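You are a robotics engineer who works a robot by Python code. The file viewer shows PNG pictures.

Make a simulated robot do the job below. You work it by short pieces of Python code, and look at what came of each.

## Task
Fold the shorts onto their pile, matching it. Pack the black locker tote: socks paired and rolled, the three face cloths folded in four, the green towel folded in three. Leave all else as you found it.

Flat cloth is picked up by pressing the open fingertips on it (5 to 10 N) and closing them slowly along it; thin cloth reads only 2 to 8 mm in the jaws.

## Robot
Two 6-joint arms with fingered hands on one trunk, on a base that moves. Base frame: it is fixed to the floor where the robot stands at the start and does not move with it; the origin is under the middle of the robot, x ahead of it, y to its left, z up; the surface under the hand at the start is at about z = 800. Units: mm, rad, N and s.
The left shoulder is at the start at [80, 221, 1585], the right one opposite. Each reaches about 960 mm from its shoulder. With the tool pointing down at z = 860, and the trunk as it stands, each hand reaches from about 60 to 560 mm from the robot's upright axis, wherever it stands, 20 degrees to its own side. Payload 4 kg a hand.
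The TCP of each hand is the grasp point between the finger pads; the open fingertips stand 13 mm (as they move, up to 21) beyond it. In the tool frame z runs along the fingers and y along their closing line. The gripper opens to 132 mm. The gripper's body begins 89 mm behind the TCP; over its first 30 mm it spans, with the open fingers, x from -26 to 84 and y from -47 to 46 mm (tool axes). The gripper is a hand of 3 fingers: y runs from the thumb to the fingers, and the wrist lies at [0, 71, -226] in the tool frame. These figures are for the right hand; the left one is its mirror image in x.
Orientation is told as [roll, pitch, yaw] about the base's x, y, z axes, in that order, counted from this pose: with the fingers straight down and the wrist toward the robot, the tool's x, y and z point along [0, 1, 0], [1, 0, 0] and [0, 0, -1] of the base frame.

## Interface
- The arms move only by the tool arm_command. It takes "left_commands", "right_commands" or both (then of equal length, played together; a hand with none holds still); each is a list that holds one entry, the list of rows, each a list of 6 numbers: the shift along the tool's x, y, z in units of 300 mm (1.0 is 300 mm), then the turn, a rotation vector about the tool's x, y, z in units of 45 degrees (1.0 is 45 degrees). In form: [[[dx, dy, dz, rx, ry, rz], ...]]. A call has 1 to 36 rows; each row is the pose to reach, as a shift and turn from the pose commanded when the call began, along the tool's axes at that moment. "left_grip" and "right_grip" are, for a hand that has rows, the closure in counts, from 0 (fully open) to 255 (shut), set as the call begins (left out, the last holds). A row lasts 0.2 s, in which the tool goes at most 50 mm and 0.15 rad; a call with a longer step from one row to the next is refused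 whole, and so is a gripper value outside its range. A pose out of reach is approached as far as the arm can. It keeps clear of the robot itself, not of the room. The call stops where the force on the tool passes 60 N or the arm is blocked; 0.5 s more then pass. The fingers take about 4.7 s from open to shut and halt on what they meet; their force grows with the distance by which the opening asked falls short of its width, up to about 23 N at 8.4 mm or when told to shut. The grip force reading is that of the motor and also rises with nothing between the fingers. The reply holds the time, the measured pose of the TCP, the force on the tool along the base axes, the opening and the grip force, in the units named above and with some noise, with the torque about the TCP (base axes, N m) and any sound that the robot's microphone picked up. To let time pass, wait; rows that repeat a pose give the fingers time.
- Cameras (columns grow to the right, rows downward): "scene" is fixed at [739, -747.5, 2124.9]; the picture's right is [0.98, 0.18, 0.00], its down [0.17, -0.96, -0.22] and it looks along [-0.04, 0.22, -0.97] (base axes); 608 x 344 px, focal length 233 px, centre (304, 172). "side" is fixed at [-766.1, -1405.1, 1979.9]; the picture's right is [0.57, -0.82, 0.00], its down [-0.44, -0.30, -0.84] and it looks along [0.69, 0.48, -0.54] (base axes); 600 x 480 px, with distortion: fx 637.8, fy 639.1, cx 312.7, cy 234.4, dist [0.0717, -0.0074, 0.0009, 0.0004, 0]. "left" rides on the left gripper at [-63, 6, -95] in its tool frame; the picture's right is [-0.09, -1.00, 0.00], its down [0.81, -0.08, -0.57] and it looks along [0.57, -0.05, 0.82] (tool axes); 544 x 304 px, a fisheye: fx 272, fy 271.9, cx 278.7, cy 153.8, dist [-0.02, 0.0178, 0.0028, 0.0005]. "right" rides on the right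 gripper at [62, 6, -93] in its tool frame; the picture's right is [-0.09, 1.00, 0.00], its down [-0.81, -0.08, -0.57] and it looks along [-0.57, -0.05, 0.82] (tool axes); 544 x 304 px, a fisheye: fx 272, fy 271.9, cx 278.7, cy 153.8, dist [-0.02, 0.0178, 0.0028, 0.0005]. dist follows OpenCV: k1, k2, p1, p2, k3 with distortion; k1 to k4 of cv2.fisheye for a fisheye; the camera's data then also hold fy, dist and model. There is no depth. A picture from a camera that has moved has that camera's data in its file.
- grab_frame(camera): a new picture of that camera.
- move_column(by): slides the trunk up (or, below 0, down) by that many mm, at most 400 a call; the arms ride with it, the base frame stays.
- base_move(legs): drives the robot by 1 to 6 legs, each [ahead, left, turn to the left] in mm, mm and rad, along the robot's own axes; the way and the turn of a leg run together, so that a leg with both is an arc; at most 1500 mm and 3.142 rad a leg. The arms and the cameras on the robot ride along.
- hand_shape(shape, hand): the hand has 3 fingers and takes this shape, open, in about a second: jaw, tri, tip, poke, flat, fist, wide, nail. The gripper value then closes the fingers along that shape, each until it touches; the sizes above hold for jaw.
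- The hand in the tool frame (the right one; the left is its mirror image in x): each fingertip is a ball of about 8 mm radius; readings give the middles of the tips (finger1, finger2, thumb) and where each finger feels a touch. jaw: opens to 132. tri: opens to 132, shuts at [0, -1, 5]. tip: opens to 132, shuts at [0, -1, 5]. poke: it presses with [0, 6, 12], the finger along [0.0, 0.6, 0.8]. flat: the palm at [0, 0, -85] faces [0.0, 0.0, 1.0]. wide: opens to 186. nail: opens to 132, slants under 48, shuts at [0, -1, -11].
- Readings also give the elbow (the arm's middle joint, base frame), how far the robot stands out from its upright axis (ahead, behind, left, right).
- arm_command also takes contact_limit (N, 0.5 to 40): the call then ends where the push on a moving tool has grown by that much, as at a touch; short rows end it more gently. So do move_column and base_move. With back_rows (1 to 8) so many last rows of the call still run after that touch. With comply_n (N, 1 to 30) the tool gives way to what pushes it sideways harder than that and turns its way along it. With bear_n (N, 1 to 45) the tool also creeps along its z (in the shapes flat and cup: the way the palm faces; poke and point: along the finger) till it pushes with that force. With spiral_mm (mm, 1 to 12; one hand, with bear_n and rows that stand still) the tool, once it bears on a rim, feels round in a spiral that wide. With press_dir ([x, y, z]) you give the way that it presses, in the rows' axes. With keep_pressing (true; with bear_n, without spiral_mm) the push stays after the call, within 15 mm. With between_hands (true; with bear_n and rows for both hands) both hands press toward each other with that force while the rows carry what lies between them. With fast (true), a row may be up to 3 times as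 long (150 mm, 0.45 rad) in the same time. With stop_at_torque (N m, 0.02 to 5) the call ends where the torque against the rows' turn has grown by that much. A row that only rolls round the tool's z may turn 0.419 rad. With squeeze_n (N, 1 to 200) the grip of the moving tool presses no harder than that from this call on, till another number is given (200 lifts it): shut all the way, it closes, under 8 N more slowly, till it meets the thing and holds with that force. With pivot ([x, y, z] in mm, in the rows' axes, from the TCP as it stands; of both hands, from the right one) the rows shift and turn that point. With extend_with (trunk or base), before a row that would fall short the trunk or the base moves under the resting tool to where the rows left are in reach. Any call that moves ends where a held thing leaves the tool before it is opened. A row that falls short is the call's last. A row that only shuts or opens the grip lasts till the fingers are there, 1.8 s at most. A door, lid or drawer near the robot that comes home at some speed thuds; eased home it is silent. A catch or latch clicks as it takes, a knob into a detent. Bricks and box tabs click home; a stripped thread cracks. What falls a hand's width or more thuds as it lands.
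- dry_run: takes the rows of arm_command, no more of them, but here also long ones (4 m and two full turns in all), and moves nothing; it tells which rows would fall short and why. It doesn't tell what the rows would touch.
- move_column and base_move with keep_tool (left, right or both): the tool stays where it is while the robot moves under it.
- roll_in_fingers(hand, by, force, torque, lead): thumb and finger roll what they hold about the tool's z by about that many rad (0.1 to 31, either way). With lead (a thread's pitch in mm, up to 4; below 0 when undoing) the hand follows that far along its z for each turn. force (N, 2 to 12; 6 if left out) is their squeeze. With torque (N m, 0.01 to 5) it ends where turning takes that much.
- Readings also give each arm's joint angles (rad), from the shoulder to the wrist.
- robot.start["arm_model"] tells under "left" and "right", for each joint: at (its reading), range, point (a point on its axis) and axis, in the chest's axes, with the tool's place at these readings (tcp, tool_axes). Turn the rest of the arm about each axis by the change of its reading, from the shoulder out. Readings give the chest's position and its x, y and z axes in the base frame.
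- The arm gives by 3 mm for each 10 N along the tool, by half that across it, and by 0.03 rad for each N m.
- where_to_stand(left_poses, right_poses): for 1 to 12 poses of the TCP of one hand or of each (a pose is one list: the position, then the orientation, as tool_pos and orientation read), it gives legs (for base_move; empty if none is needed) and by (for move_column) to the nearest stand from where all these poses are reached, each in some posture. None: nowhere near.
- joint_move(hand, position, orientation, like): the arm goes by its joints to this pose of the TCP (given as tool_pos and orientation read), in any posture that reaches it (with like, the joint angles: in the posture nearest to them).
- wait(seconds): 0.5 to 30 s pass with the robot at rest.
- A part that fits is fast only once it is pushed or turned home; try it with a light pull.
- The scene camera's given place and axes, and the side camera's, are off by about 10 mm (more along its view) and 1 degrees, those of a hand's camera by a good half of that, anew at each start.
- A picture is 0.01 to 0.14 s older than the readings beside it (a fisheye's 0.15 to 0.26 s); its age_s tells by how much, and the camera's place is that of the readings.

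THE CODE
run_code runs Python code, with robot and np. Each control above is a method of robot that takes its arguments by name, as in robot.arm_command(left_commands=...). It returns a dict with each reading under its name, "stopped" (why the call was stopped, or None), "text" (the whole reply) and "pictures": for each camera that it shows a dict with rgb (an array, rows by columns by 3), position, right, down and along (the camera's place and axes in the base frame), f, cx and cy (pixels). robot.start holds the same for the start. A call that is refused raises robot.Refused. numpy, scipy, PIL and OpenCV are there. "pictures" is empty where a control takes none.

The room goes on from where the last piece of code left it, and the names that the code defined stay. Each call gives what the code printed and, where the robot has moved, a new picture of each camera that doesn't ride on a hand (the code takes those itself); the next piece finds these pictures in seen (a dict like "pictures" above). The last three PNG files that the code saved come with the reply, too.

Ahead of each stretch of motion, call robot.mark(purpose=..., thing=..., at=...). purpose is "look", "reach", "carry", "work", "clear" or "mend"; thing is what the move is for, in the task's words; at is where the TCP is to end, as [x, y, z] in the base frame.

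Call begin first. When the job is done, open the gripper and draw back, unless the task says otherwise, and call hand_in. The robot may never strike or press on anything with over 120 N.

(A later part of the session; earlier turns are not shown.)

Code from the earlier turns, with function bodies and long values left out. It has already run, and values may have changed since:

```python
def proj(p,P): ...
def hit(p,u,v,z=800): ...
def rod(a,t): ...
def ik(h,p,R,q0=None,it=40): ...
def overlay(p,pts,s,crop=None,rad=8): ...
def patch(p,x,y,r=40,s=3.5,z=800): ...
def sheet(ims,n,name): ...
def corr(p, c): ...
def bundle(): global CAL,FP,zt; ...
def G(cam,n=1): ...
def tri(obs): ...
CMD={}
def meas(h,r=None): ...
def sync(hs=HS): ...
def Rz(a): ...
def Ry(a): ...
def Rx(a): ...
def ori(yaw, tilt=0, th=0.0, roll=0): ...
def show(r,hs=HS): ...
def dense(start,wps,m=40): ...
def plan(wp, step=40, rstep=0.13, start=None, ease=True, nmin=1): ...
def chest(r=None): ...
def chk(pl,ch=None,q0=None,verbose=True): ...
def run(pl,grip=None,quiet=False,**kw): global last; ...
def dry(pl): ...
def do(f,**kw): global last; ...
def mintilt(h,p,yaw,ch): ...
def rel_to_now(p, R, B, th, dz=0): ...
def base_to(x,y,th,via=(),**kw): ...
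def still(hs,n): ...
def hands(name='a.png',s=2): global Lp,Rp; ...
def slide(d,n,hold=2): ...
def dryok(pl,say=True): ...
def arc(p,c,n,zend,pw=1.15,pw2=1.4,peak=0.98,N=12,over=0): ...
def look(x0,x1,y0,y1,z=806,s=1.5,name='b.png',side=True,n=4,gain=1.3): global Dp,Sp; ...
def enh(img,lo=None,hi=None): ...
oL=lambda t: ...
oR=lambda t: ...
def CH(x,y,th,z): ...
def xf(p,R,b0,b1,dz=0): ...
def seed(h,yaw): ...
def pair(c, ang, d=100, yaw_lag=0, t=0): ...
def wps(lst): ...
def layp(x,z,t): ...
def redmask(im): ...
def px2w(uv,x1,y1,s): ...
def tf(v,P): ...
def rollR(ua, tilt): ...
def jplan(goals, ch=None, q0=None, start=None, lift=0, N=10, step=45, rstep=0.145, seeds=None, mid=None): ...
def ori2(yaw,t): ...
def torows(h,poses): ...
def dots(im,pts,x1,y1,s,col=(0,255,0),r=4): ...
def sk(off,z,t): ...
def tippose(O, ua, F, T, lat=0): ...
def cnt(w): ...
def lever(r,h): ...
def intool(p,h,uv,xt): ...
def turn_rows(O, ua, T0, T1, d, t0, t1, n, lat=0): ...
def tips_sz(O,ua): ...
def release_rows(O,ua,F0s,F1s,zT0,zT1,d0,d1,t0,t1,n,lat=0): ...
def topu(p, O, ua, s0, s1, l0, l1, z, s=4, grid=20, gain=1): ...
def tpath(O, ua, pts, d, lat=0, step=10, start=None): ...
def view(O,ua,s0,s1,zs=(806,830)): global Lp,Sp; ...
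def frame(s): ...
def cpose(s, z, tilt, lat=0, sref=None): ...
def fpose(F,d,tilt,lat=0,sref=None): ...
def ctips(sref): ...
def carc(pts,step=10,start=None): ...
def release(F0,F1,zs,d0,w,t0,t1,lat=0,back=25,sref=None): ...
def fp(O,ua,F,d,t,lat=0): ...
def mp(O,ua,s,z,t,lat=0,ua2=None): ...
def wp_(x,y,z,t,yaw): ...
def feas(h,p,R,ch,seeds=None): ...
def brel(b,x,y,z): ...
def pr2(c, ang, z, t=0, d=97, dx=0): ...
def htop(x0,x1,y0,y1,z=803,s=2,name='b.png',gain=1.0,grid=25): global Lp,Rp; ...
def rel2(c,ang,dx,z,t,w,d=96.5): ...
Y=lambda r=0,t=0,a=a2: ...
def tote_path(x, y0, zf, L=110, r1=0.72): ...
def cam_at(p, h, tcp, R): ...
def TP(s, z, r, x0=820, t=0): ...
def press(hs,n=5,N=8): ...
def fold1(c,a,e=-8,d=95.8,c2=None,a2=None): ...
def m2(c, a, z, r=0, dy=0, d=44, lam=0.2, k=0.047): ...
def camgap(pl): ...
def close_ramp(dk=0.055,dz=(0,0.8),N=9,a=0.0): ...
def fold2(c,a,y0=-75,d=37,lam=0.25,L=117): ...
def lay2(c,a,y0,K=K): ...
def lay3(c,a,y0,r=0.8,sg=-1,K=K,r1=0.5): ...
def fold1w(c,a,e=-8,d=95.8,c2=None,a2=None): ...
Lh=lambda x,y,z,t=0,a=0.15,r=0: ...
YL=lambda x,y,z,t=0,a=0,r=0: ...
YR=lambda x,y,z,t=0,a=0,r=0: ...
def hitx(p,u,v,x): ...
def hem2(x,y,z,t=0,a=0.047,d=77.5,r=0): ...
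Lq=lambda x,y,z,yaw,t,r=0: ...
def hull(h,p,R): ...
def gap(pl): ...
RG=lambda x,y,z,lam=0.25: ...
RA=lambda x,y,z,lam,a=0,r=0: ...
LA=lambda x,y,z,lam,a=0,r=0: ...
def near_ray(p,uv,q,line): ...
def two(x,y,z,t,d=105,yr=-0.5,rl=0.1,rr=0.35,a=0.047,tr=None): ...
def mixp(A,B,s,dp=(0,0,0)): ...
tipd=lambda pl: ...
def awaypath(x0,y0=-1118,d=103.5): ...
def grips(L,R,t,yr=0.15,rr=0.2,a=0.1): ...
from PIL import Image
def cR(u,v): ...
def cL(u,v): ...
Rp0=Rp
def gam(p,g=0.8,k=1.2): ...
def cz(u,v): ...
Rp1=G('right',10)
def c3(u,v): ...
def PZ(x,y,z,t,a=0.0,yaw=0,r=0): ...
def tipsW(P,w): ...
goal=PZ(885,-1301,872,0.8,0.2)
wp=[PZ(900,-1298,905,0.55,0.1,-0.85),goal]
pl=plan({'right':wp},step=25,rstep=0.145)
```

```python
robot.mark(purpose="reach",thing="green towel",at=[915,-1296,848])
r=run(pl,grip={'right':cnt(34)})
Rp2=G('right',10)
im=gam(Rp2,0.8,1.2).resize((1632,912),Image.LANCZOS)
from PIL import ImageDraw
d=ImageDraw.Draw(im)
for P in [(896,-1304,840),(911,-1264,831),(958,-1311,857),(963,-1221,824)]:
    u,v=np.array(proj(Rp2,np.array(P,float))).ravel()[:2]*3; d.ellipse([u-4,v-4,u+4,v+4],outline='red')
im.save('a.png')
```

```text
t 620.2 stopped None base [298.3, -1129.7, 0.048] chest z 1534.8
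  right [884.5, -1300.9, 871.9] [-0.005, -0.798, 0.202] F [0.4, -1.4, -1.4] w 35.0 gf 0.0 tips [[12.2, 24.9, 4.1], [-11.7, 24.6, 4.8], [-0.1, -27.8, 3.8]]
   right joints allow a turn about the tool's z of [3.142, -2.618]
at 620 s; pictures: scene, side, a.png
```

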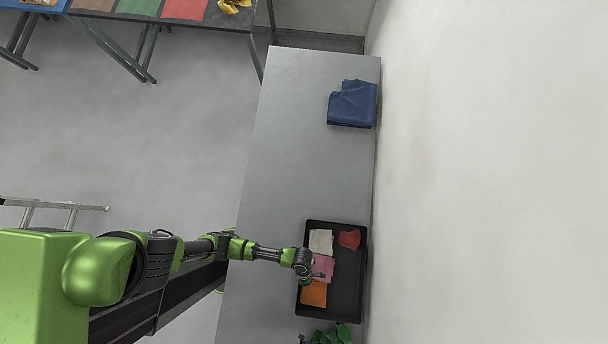

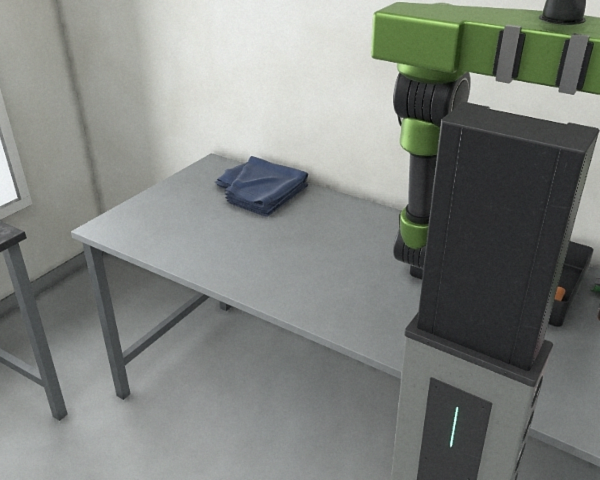

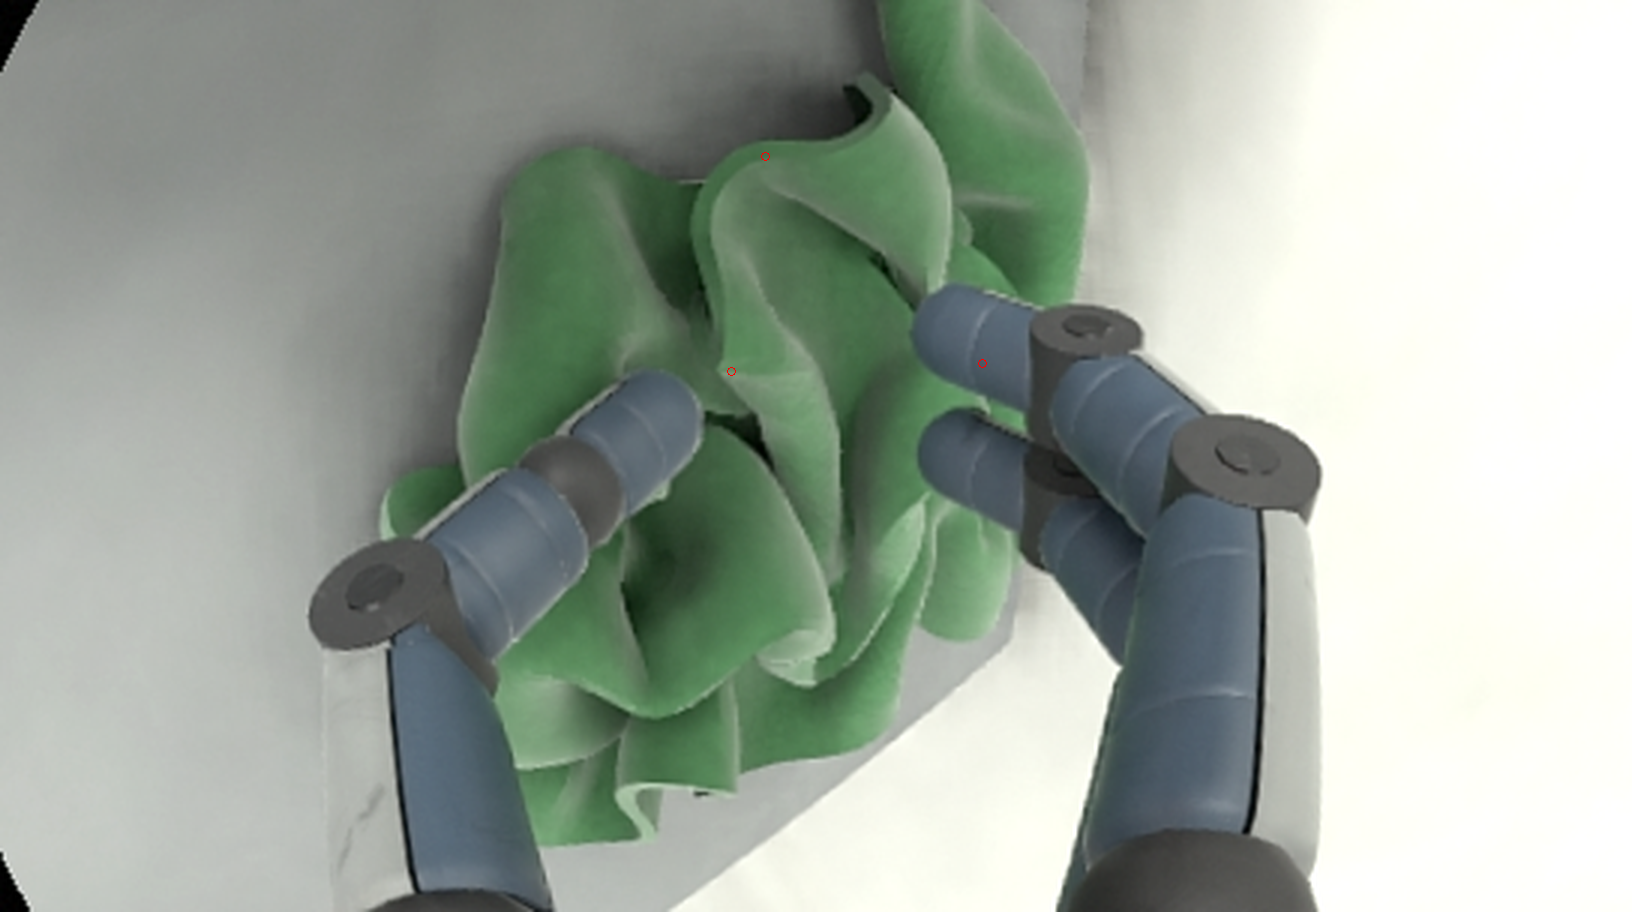

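```python
Rp2=G('right',16)
gam(Rp2,0.75,1.15).crop((200,10,345,175)).resize((1160,1320),Image.LANCZOS).save('a.png')
gam(Rp2,0.75,1.15).crop((160,170,345,295)).resize((1480,1000),Image.LANCZOS).save('b.png')
```

```text
at 620 s; pictures: a.png, b.png
```

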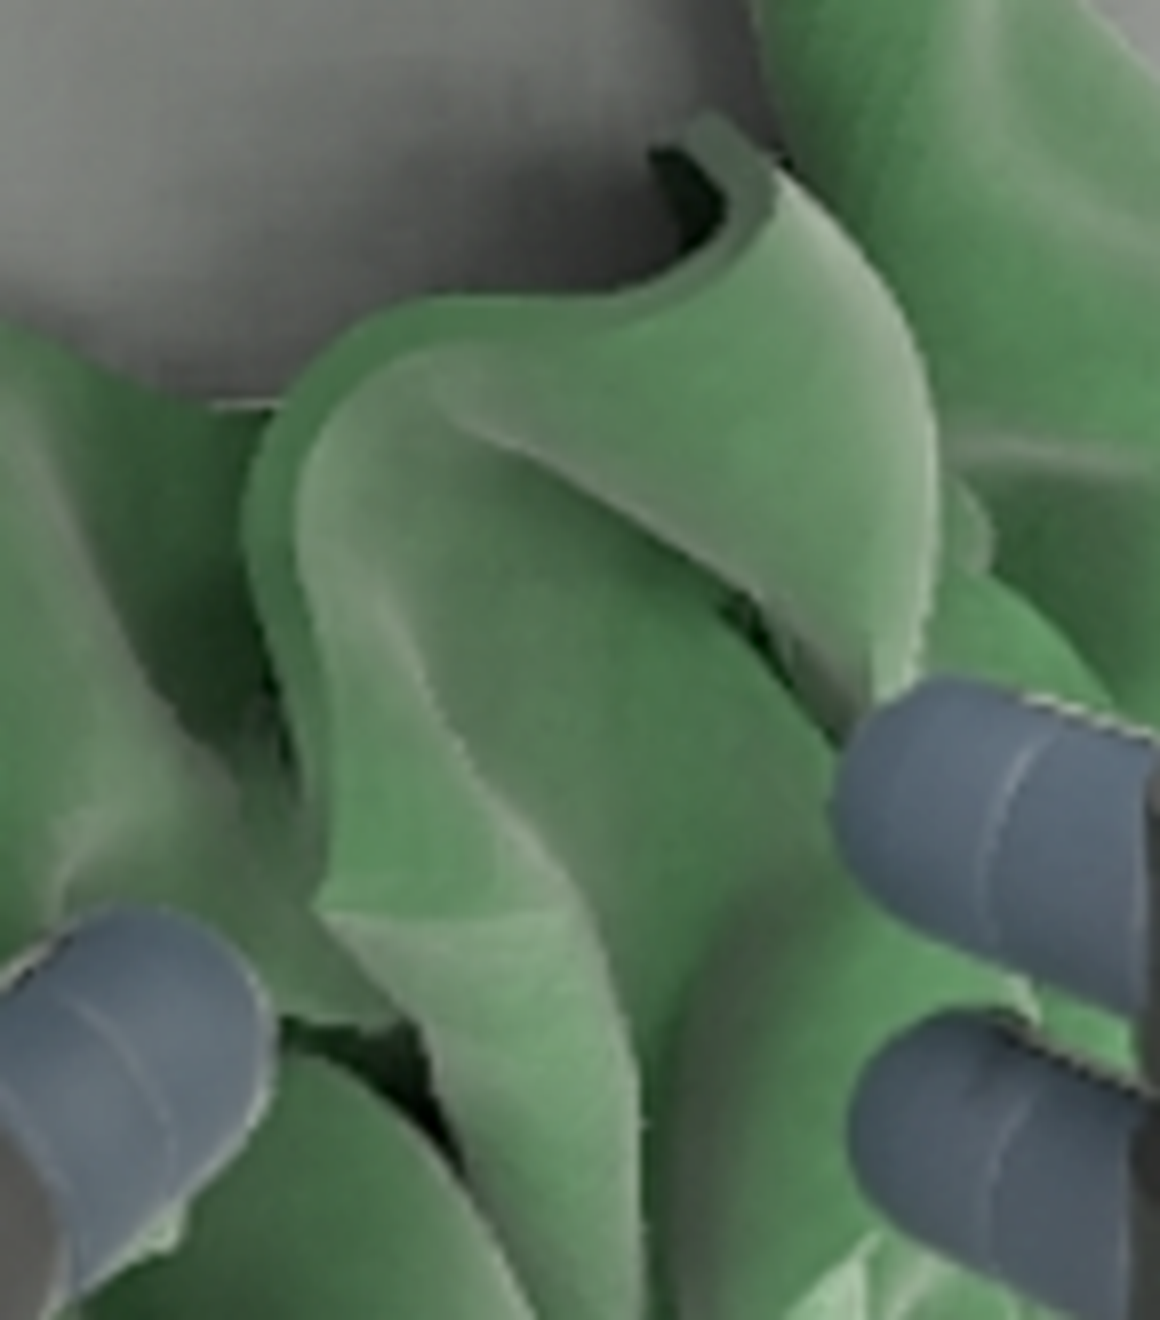

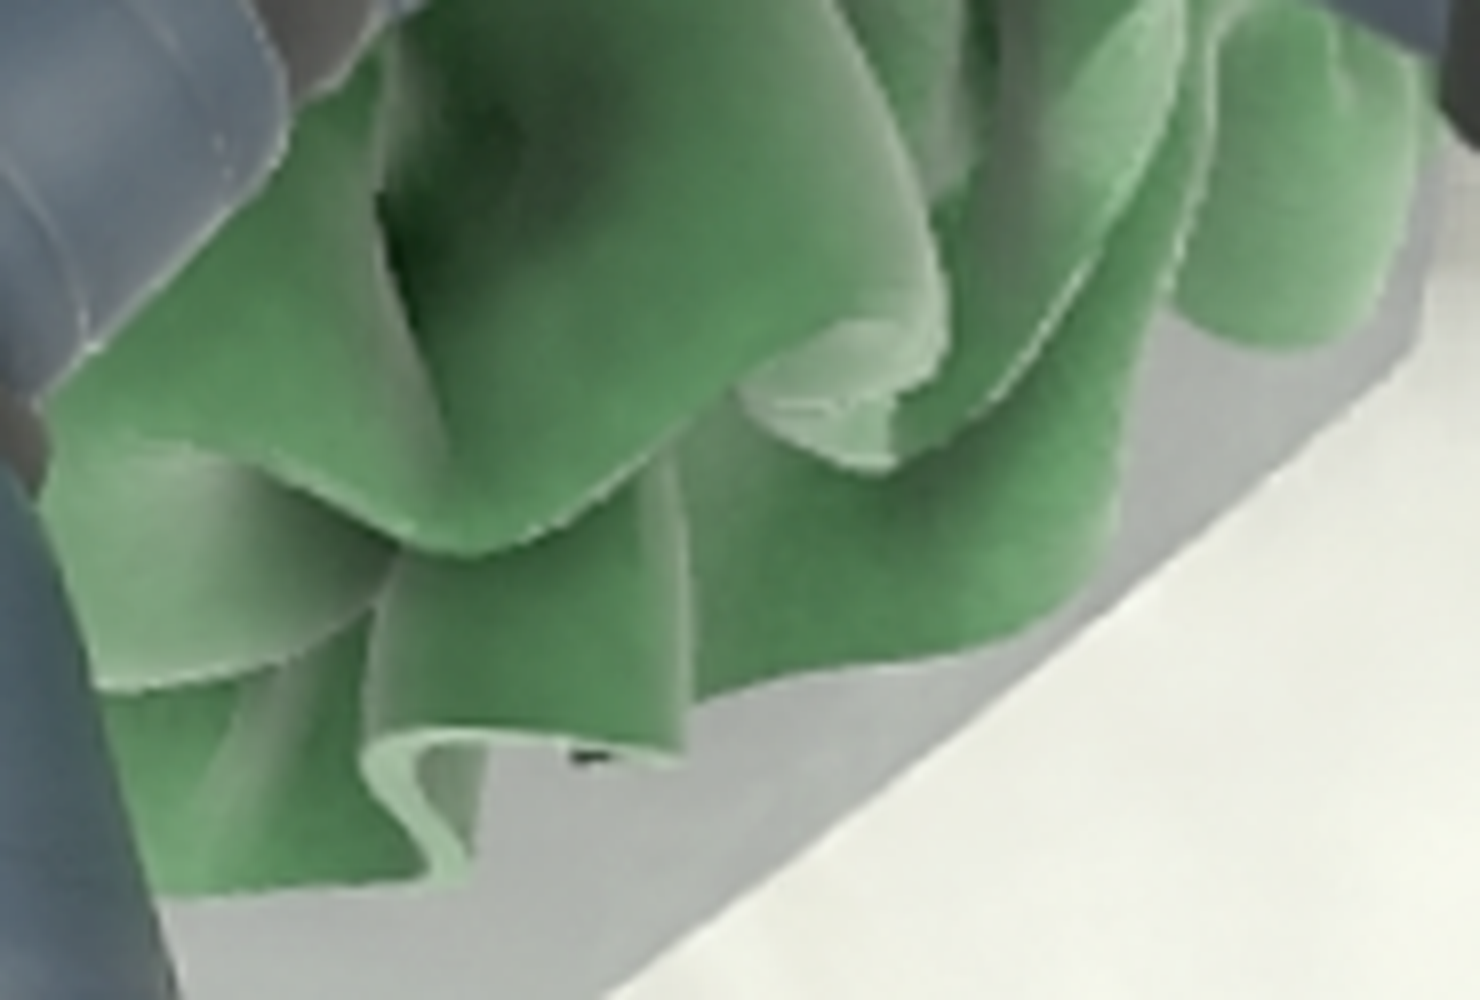

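```python
def z1(u,v): return (205+u/8,40+v/8)
def z2(u,v): return (200+u/8,10+v/8)
def rayof(p,uv):
    a=hit(p,*uv,z=800); b=np.array(p['position'],float); d=a-b; return b,d/np.linalg.norm(d)
def curve3(pa,A,pb,B):
    B=np.array(B,float); t=np.linspace(0,len(B)-1,200); Bd=np.c_[np.interp(t,range(len(B)),B[:,0]),np.interp(t,range(len(B)),B[:,1])]
    rb=[rayof(pb,uv) for uv in Bd]; out=[]
    for uv in A:
        o,d=rayof(pa,uv); best=None
        for o2,d2 in rb:
            s=np.linalg.lstsq(np.c_[d,-d2],o2-o,rcond=None)[0]; P=o+d*s[0]; e=np.linalg.norm(P-o2-d2*s[1])
            if best is None or e<best[0]: best=(e,P)
        out.append(best)
    return out
print('C1',tri([(Rp1,z1(645,845)),(Rp2,z2(320,908))]).round(1),tri([(Rp1,z1(645,845)),(Rp2,z2(320,908)),(Rp0,cz(540,818))]).round(1))
print('right hem'); 
for e,P in curve3(Rp1,[z1(*q) for q in [(665,800),(700,735),(780,655),(860,592)]],Rp2,[z2(*q) for q in [(320,908),(420,1040),(440,1120),(470,1180),(540,1320)]]): print(round(e,1),P.round())
print('left hem')
for e,P in curve3(Rp1,[z1(*q) for q in [(540,830),(430,795),(320,745),(235,680),(160,565),(85,430),(72,310)]],Rp2,[z2(*q) for q in [(320,908),(305,800),(262,640),(242,510),(290,390),(420,298),(600,295),(720,230),(690,135)]]): print(round(e,1),P.round())
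print('crease')
for e,P in curve3(Rp1,[z1(*q) for q in [(665,760),(685,660),(705,560)]],Rp2,[z2(*q) for q in [(320,908),(570,912),(700,915)]]): print(round(e,1),P.round())
print('end',[hit(Rp2,*z2(700,125),z=z).round() for z in (803,810,820)],hit(Rp2,*z2(650,152),z=803).round())
print('far corner',[hit(Rp2,160+685/8,170+760/8,z=z).round() for z in (803,820,840)])
```

```text
C1 [  894.6 -1303.3   838.6] [  895.3 -1303.8   838. ]
right hem
1.3 [  898. -1305.   834.]
0.9 [  904. -1309.   827.]
0.0 [  911. -1317.   823.]
0.0 [  917. -1325.   823.]
left hem
0.2 [  895. -1292.   833.]
0.1 [  898. -1281.   825.]
0.0 [  903. -1269.   823.]
0.1 [  911. -1262.   828.]
0.0 [  924. -1258.   841.]
0.1 [  937. -1249.   831.]
3.0 [  950. -1245.   821.]
crease
0.0 [  904. -1305.   844.]
0.0 [  913. -1307.   845.]
0.0 [  923. -1309.   846.]
end [array([  968., -1247.,   803.]), array([  961., -1247.,   810.]), array([  950., -1247.,   820.])] [  961. -1250.   803.]
far corner [array([  926., -1486.,   803.]), array([  912., -1459.,   820.]), array([  896., -1428.,   840.])]
at 620 s; pictures: none, as the robot has not moved
```

```python
robot.mark(purpose="reach",thing="green towel",at=[905,-1455,830])
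pl=plan({'right':[PZ(880,-1330,905,0.75,0.12),PZ(878,-1390,915,0.68,0.0),PZ(880,-1430,905,0.62,-0.05)]},step=35)
chk(pl); print(dryok(pl))
r=run(pl)
Rp3=G('right',12)
im=gam(Rp3,0.8,1.15).resize((1632,912),Image.LANCZOS)
d=ImageDraw.Draw(im)
for z in (803,820,840):
    P=hit(Rp2,160+685/8,170+760/8,z=z)
    u,v=np.array(proj(Rp3,np.array(P,float))).ravel()[:2]*3; d.ellipse([u-4,v-4,u+4,v+4],outline='red')
im.save('a.png')
```

```text
right n 6 maxerr [0. 0.] bad [] margins [1.63 1.2  1.04 2.85 0.36 2.86] maxdq 0.1 wrist xmax 807.0 elbow zmin 1162.0 min|q5| 1.4
True
t 621.9 stopped None base [298.3, -1129.7, 0.048] chest z 1534.8
  right [879.6, -1430.0, 905.4] [0.002, -0.62, -0.051] F [-0.1, -0.4, -1.5] w 35.0 gf 0.0 tips [[12.2, 24.9, 4.1], [-11.7, 24.6, 4.8], [-0.1, -27.8, 3.8]]
   right joints allow a turn about the tool's z of [3.142, -2.793]
at 622 s; pictures: scene, side, a.png
```

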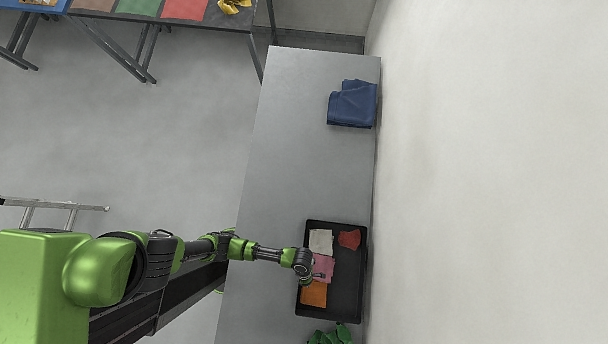

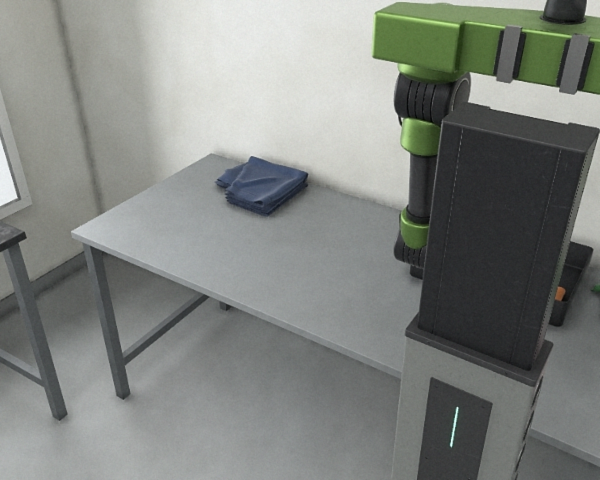

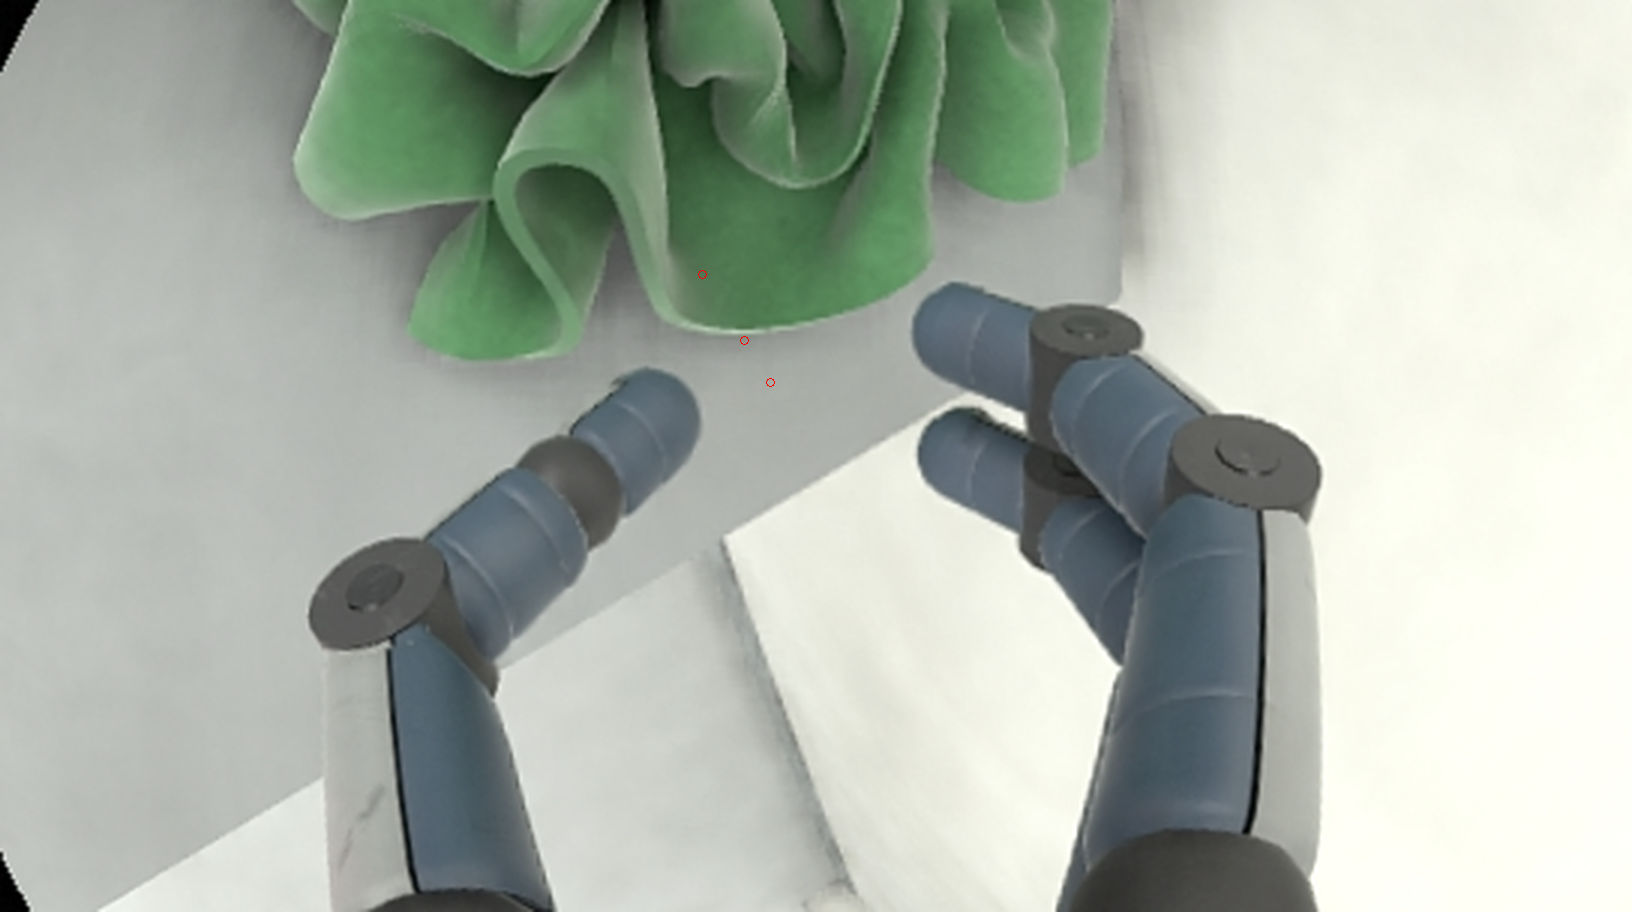

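```python
Rp3=G('right',16)
gam(Rp3,0.8,1.1).crop((90,0,250,135)).resize((1280,1080),Image.LANCZOS).save('a.png')
for uv in [(408,330),(480,360),(570,345),(483,203),(545,150),(690,325),(930,260),(296,160)]:
    print(uv,[hit(Rp3,*c3(*uv),z=z).round() for z in (803,820,850)])
```

```text
(408, 330) [array([  831., -1426.,   803.]), array([  831., -1420.,   820.]), array([  831., -1410.,   850.])]
(480, 360) [array([  846., -1441.,   803.]), array([  844., -1434.,   820.]), array([  842., -1422.,   850.])]
(570, 345) [array([  870., -1448.,   803.]), array([  866., -1440.,   820.]), array([  860., -1427.,   850.])]
(483, 203) [array([  859., -1403.,   803.]), array([  856., -1399.,   820.]), array([  852., -1393.,   850.])]
(545, 150) [array([  877., -1396.,   803.]), array([  873., -1393.,   820.]), array([  866., -1387.,   850.])]
(690, 325) [array([  904., -1457.,   803.]), array([  898., -1448.,   820.]), array([  886., -1434.,   850.])]
(930, 260) [array([  993., -1468.,   803.]), array([  979., -1458.,   820.]), array([  954., -1442.,   850.])]
(296, 160) [array([  820., -1376.,   803.]), array([  821., -1375.,   820.]), array([  822., -1372.,   850.])]
at 622 s; pictures: a.png
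```

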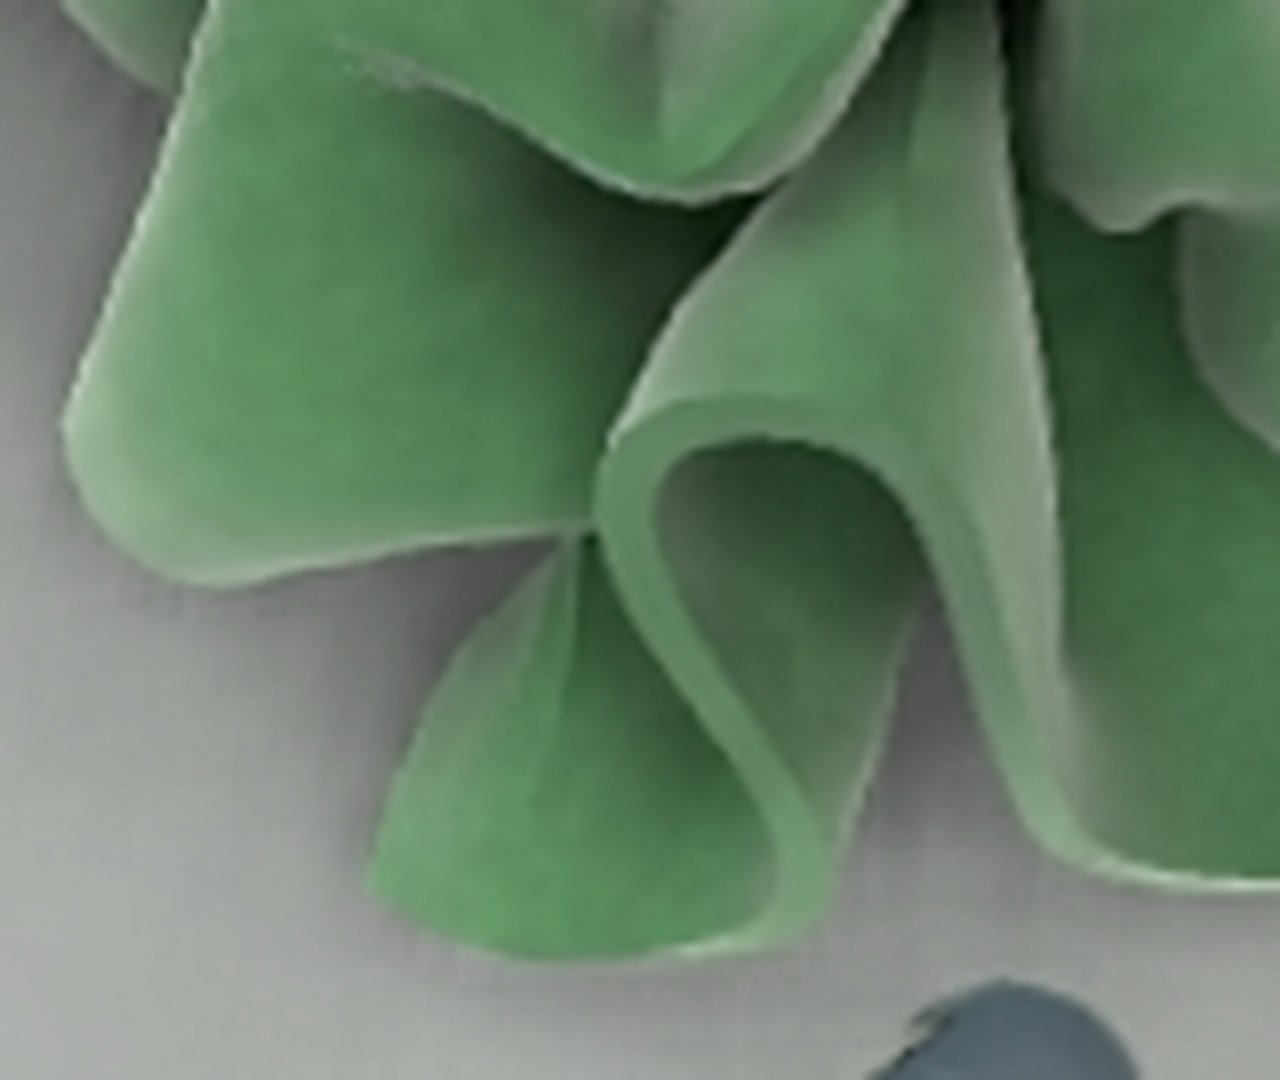

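```python
TH=np.array([0,-26.0,3.8])
def PT(x,y,z,t,a=0.0):
    R=ori(0,t,a); return (np.array([x,y,z],float)-R@TH,R)
print([feas('right',*PT(x,-1430,813,t,0.0),chest())[0] for x,t in ((840,0.55),(780,0.03),(770,0.0),(760,0.0))])
robot.mark(purpose="reach",thing="green towel",at=[float(v) for v in PT(840,-1425,814,0.55)[0].round()])
pl=plan({'right':[PT(842,-1427,850,0.58,0.0),PT(840,-1426,823,0.55,0.05)]},step=25)
chk(pl)
r=run(pl,grip={'right':cnt(32)})
Rp4=G('right',12)
gam(Rp4,0.8,1.1).resize((1632,912),Image.LANCZOS).save('a.png')
```

```text
[(0.0, -0.52, 4), (0.0, -0.17, 4), (0.0, -0.14, 4), (0.0, -0.12, 4)]
right n 4 maxerr [0. 0.] bad [] margins [1.63 1.28 1.15 2.83 0.38 2.76] maxdq 0.09 wrist xmax 803.0 elbow zmin 1168.0 min|q5| 1.52
t 623.2 stopped None base [298.3, -1129.7, 0.048] chest z 1534.8
  right [859.6, -1425.3, 840.1] [-0.005, -0.552, 0.052] F [-0.3, -1.2, -1.3] w 33.5 gf 0.1 tips [[11.7, 23.5, 5.4], [-12.1, 23.9, 5.1], [-0.8, -25.7, 3.6]]
   right joints allow a turn about the tool's z of [3.316, -2.618]
at 623 s; pictures: scene, side, a.png
```

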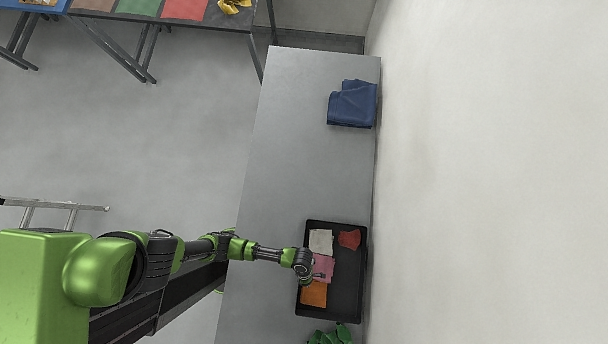

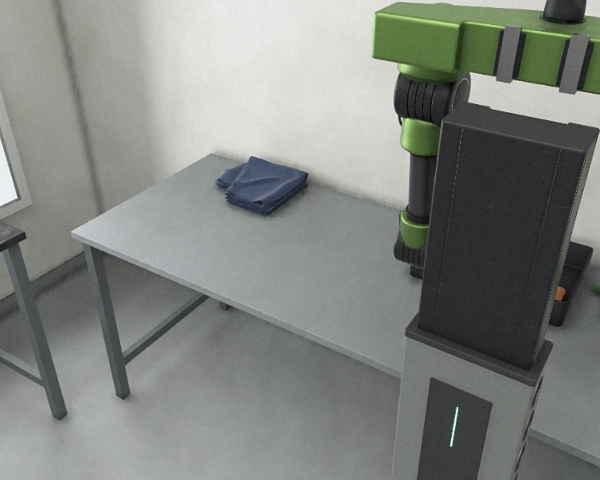

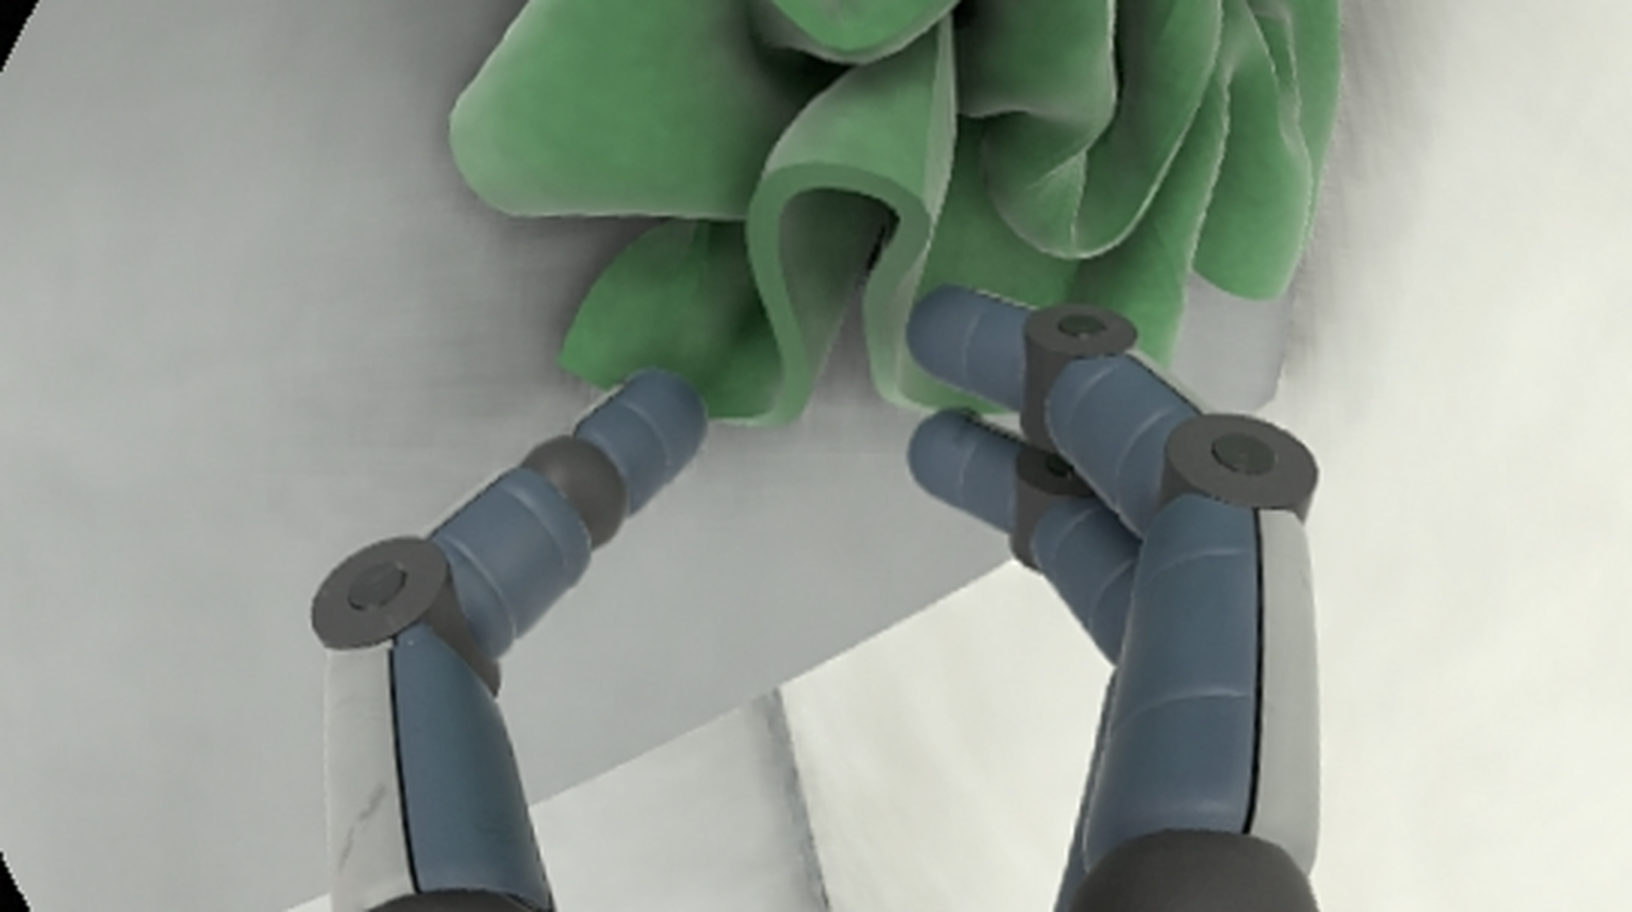

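```python
def z3(u,v): return (90+u/8,v/8)
print('corner',tri([(Rp3,z3(368,882)),(Rp4,c3(559,363))]).round(1))
print('bend',tri([(Rp3,z3(800,935)),(Rp4,c3(790,418))]).round(1))
print('top',tri([(Rp3,z3(740,410)),(Rp4,c3(820,172))]).round(1))
for e,P in curve3(Rp4,[c3(*q) for q in [(575,320),(600,275),(640,238),(675,222)]],Rp3,[z3(*q) for q in [(368,882),(400,760),(460,650),(560,545)]]): print(round(e,1),P.round())
for e,P in curve3(Rp4,[c3(*q) for q in [(585,380),(608,388),(720,420)]],Rp3,[z3(*q) for q in [(368,882),(450,940),(550,962),(700,955),(800,935)]]): print(round(e,1),P.round())
gam(Rp4,0.8,1.1).crop((170,50,300,160)).resize((1300,1100),Image.LANCZOS).save('a.png')
```

```text
corner [  832.6 -1431.6   780.9]
bend [  867.5 -1440.5   817.3]
top [  872.3 -1391.    826.4]
0.1 [  840. -1424.   775.]
0.1 [  850. -1419.   765.]
0.0 [  862. -1414.   759.]
2.7 [  862. -1404.   786.]
0.1 [  922. -1649.   342.]
0.1 [  903. -1576.   512.]
0.0 [  876. -1468.   761.]
at 623 s; pictures: a.png
```

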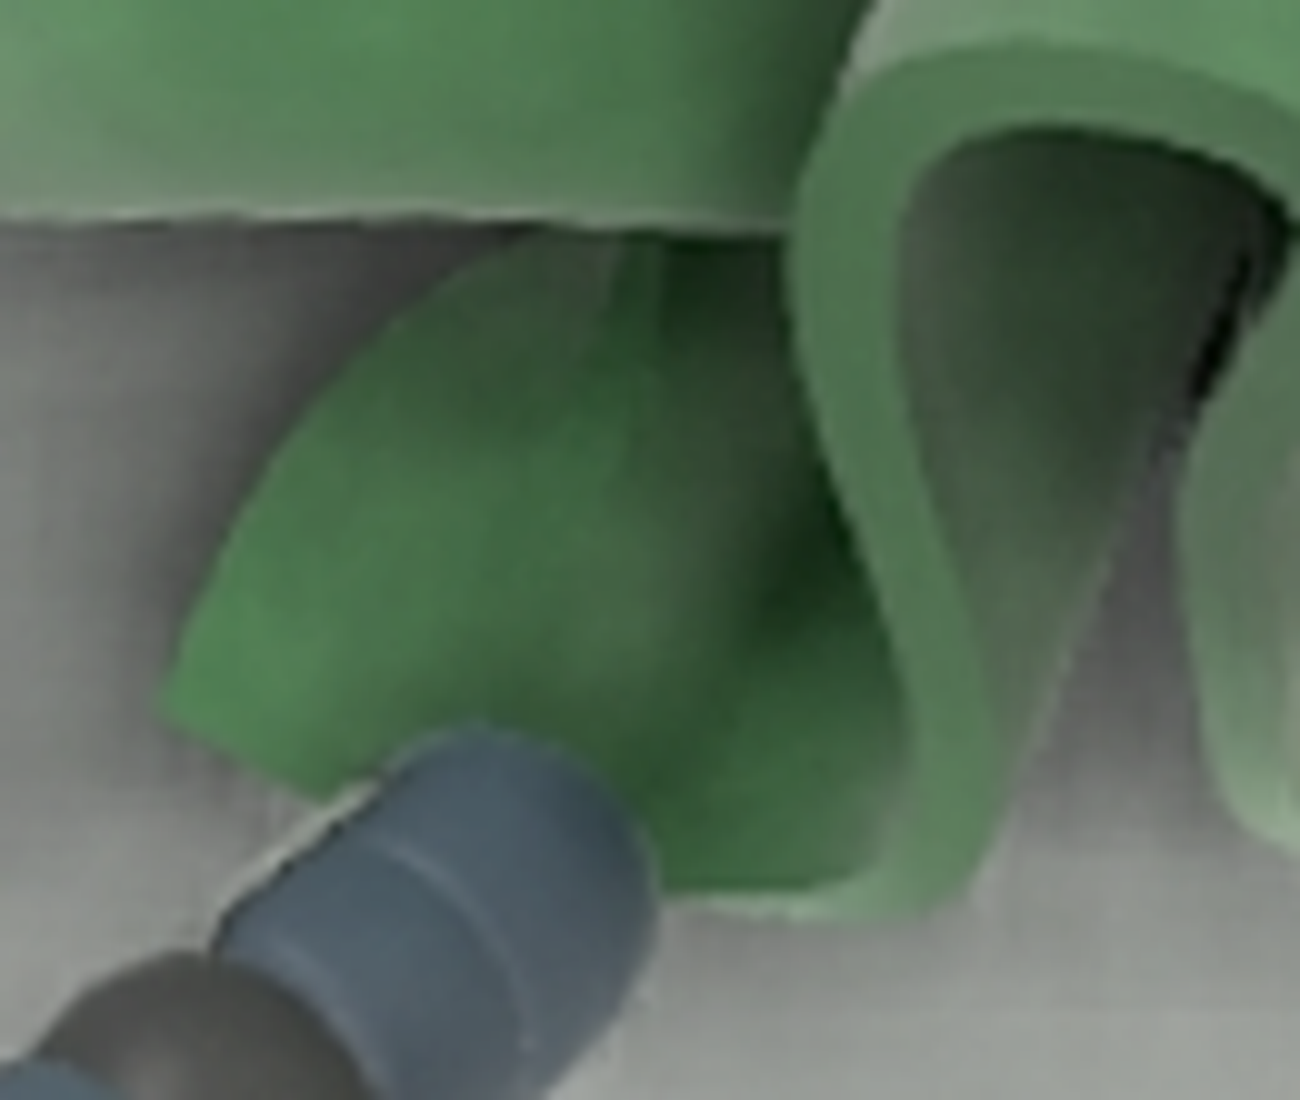

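```python
print([hit(Rp4,*c3(559,363),z=z).round(1) for z in (803,808,815)])
p,R=CMD['right']
pl={'right':[PT(841,-1424,819,0.55,0.05),PT(842,-1423,815,0.55,0.05),PT(842,-1423,812,0.55,0.05),PT(842,-1423,810,0.55,0.05)]}
r=run(pl,contact_limit=3)
p,R=meas('right'); print('thumb',(p+R@TH).round(1))
Rp5=G('right',6)
gam(Rp5,0.8,1.1).resize((1088,608),Image.LANCZOS).save('a.png')
```

```text
[array([  830.2, -1419.8,   803. ]), array([  829.4, -1417.6,   808. ]), array([  828.2, -1414.4,   815. ])]
t 624.4 stopped None base [298.3, -1129.7, 0.048] chest z 1534.9
  right [861.5, -1422.7, 828.1] [-0.005, -0.55, 0.052] F [0.1, 0.0, 1.3] w 33.4 gf 0.0 tips [[11.7, 23.5, 5.4], [-12.1, 23.9, 5.1], [0.4, -24.8, 3.3]]
   right joints allow a turn about the tool's z of [3.316, -2.618]
thumb [  841.3 -1423.8   811.3]
at 624 s; pictures: scene, side, a.png
```

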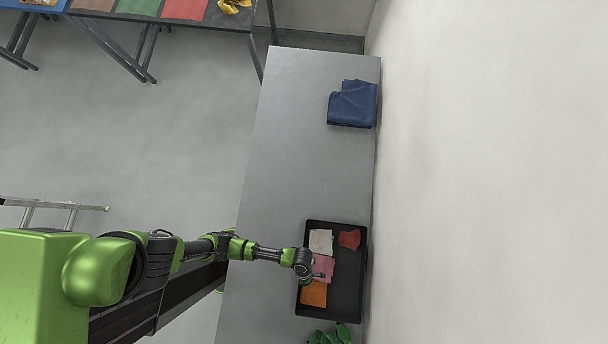

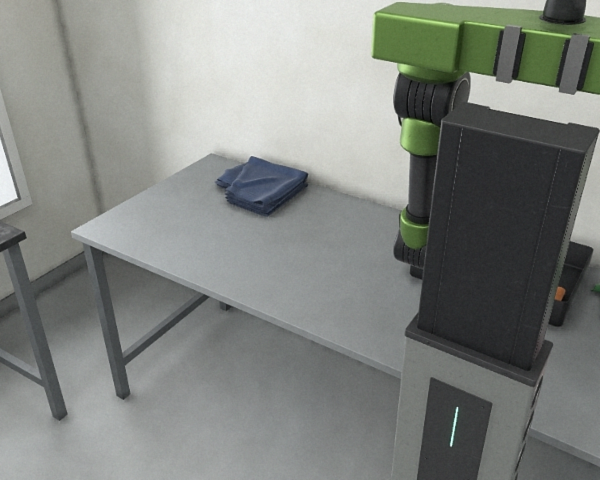

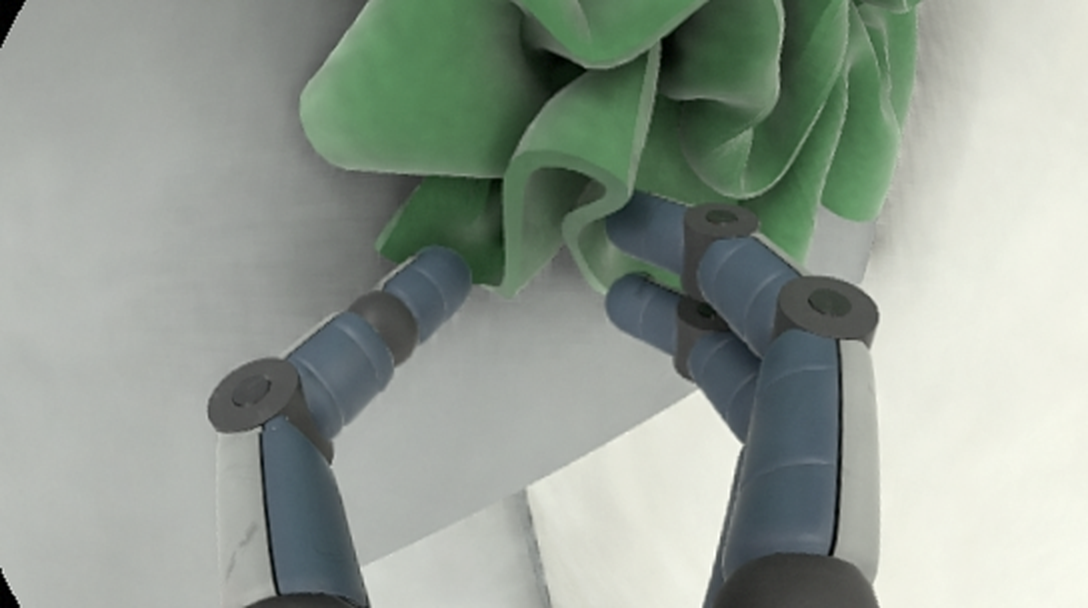

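```python
robot.mark(purpose="work",thing="green towel",at=[795,-1428,824])
seq=[(841,-1423,0.62),(837,-1423,0.69),(828,-1424,0.7),(815,-1425,0.7),(802,-1426,0.68),(790,-1427,0.6),(780,-1428,0.5),(773,-1428,0.4),(770,-1428,0.32)]
pl={'right':[PT(x,y,809.6,t,0.05) for x,y,t in seq]}
r=run(pl)
p,R=meas('right'); print('thumb',(p+R@TH).round(1))
Rp5=G('right',8)
gam(Rp5,0.8,1.1).resize((1632,912),Image.LANCZOS).save('a.png')
```

```text
t 626.7 stopped None base [298.3, -1129.7, 0.048] chest z 1534.8
  right [794.4, -1427.3, 823.6] [-0.002, -0.321, 0.047] F [1.7, -0.6, 4.0] w 33.1 gf 0.1 tips [[11.7, 23.5, 5.4], [-12.1, 23.9, 5.1], [0.4, -24.8, 3.3]]
   right joints allow a turn about the tool's z of [3.142, -2.618]
thumb [  771.  -1428.4   811.8]
at 627 s; pictures: scene, side, a.png
```

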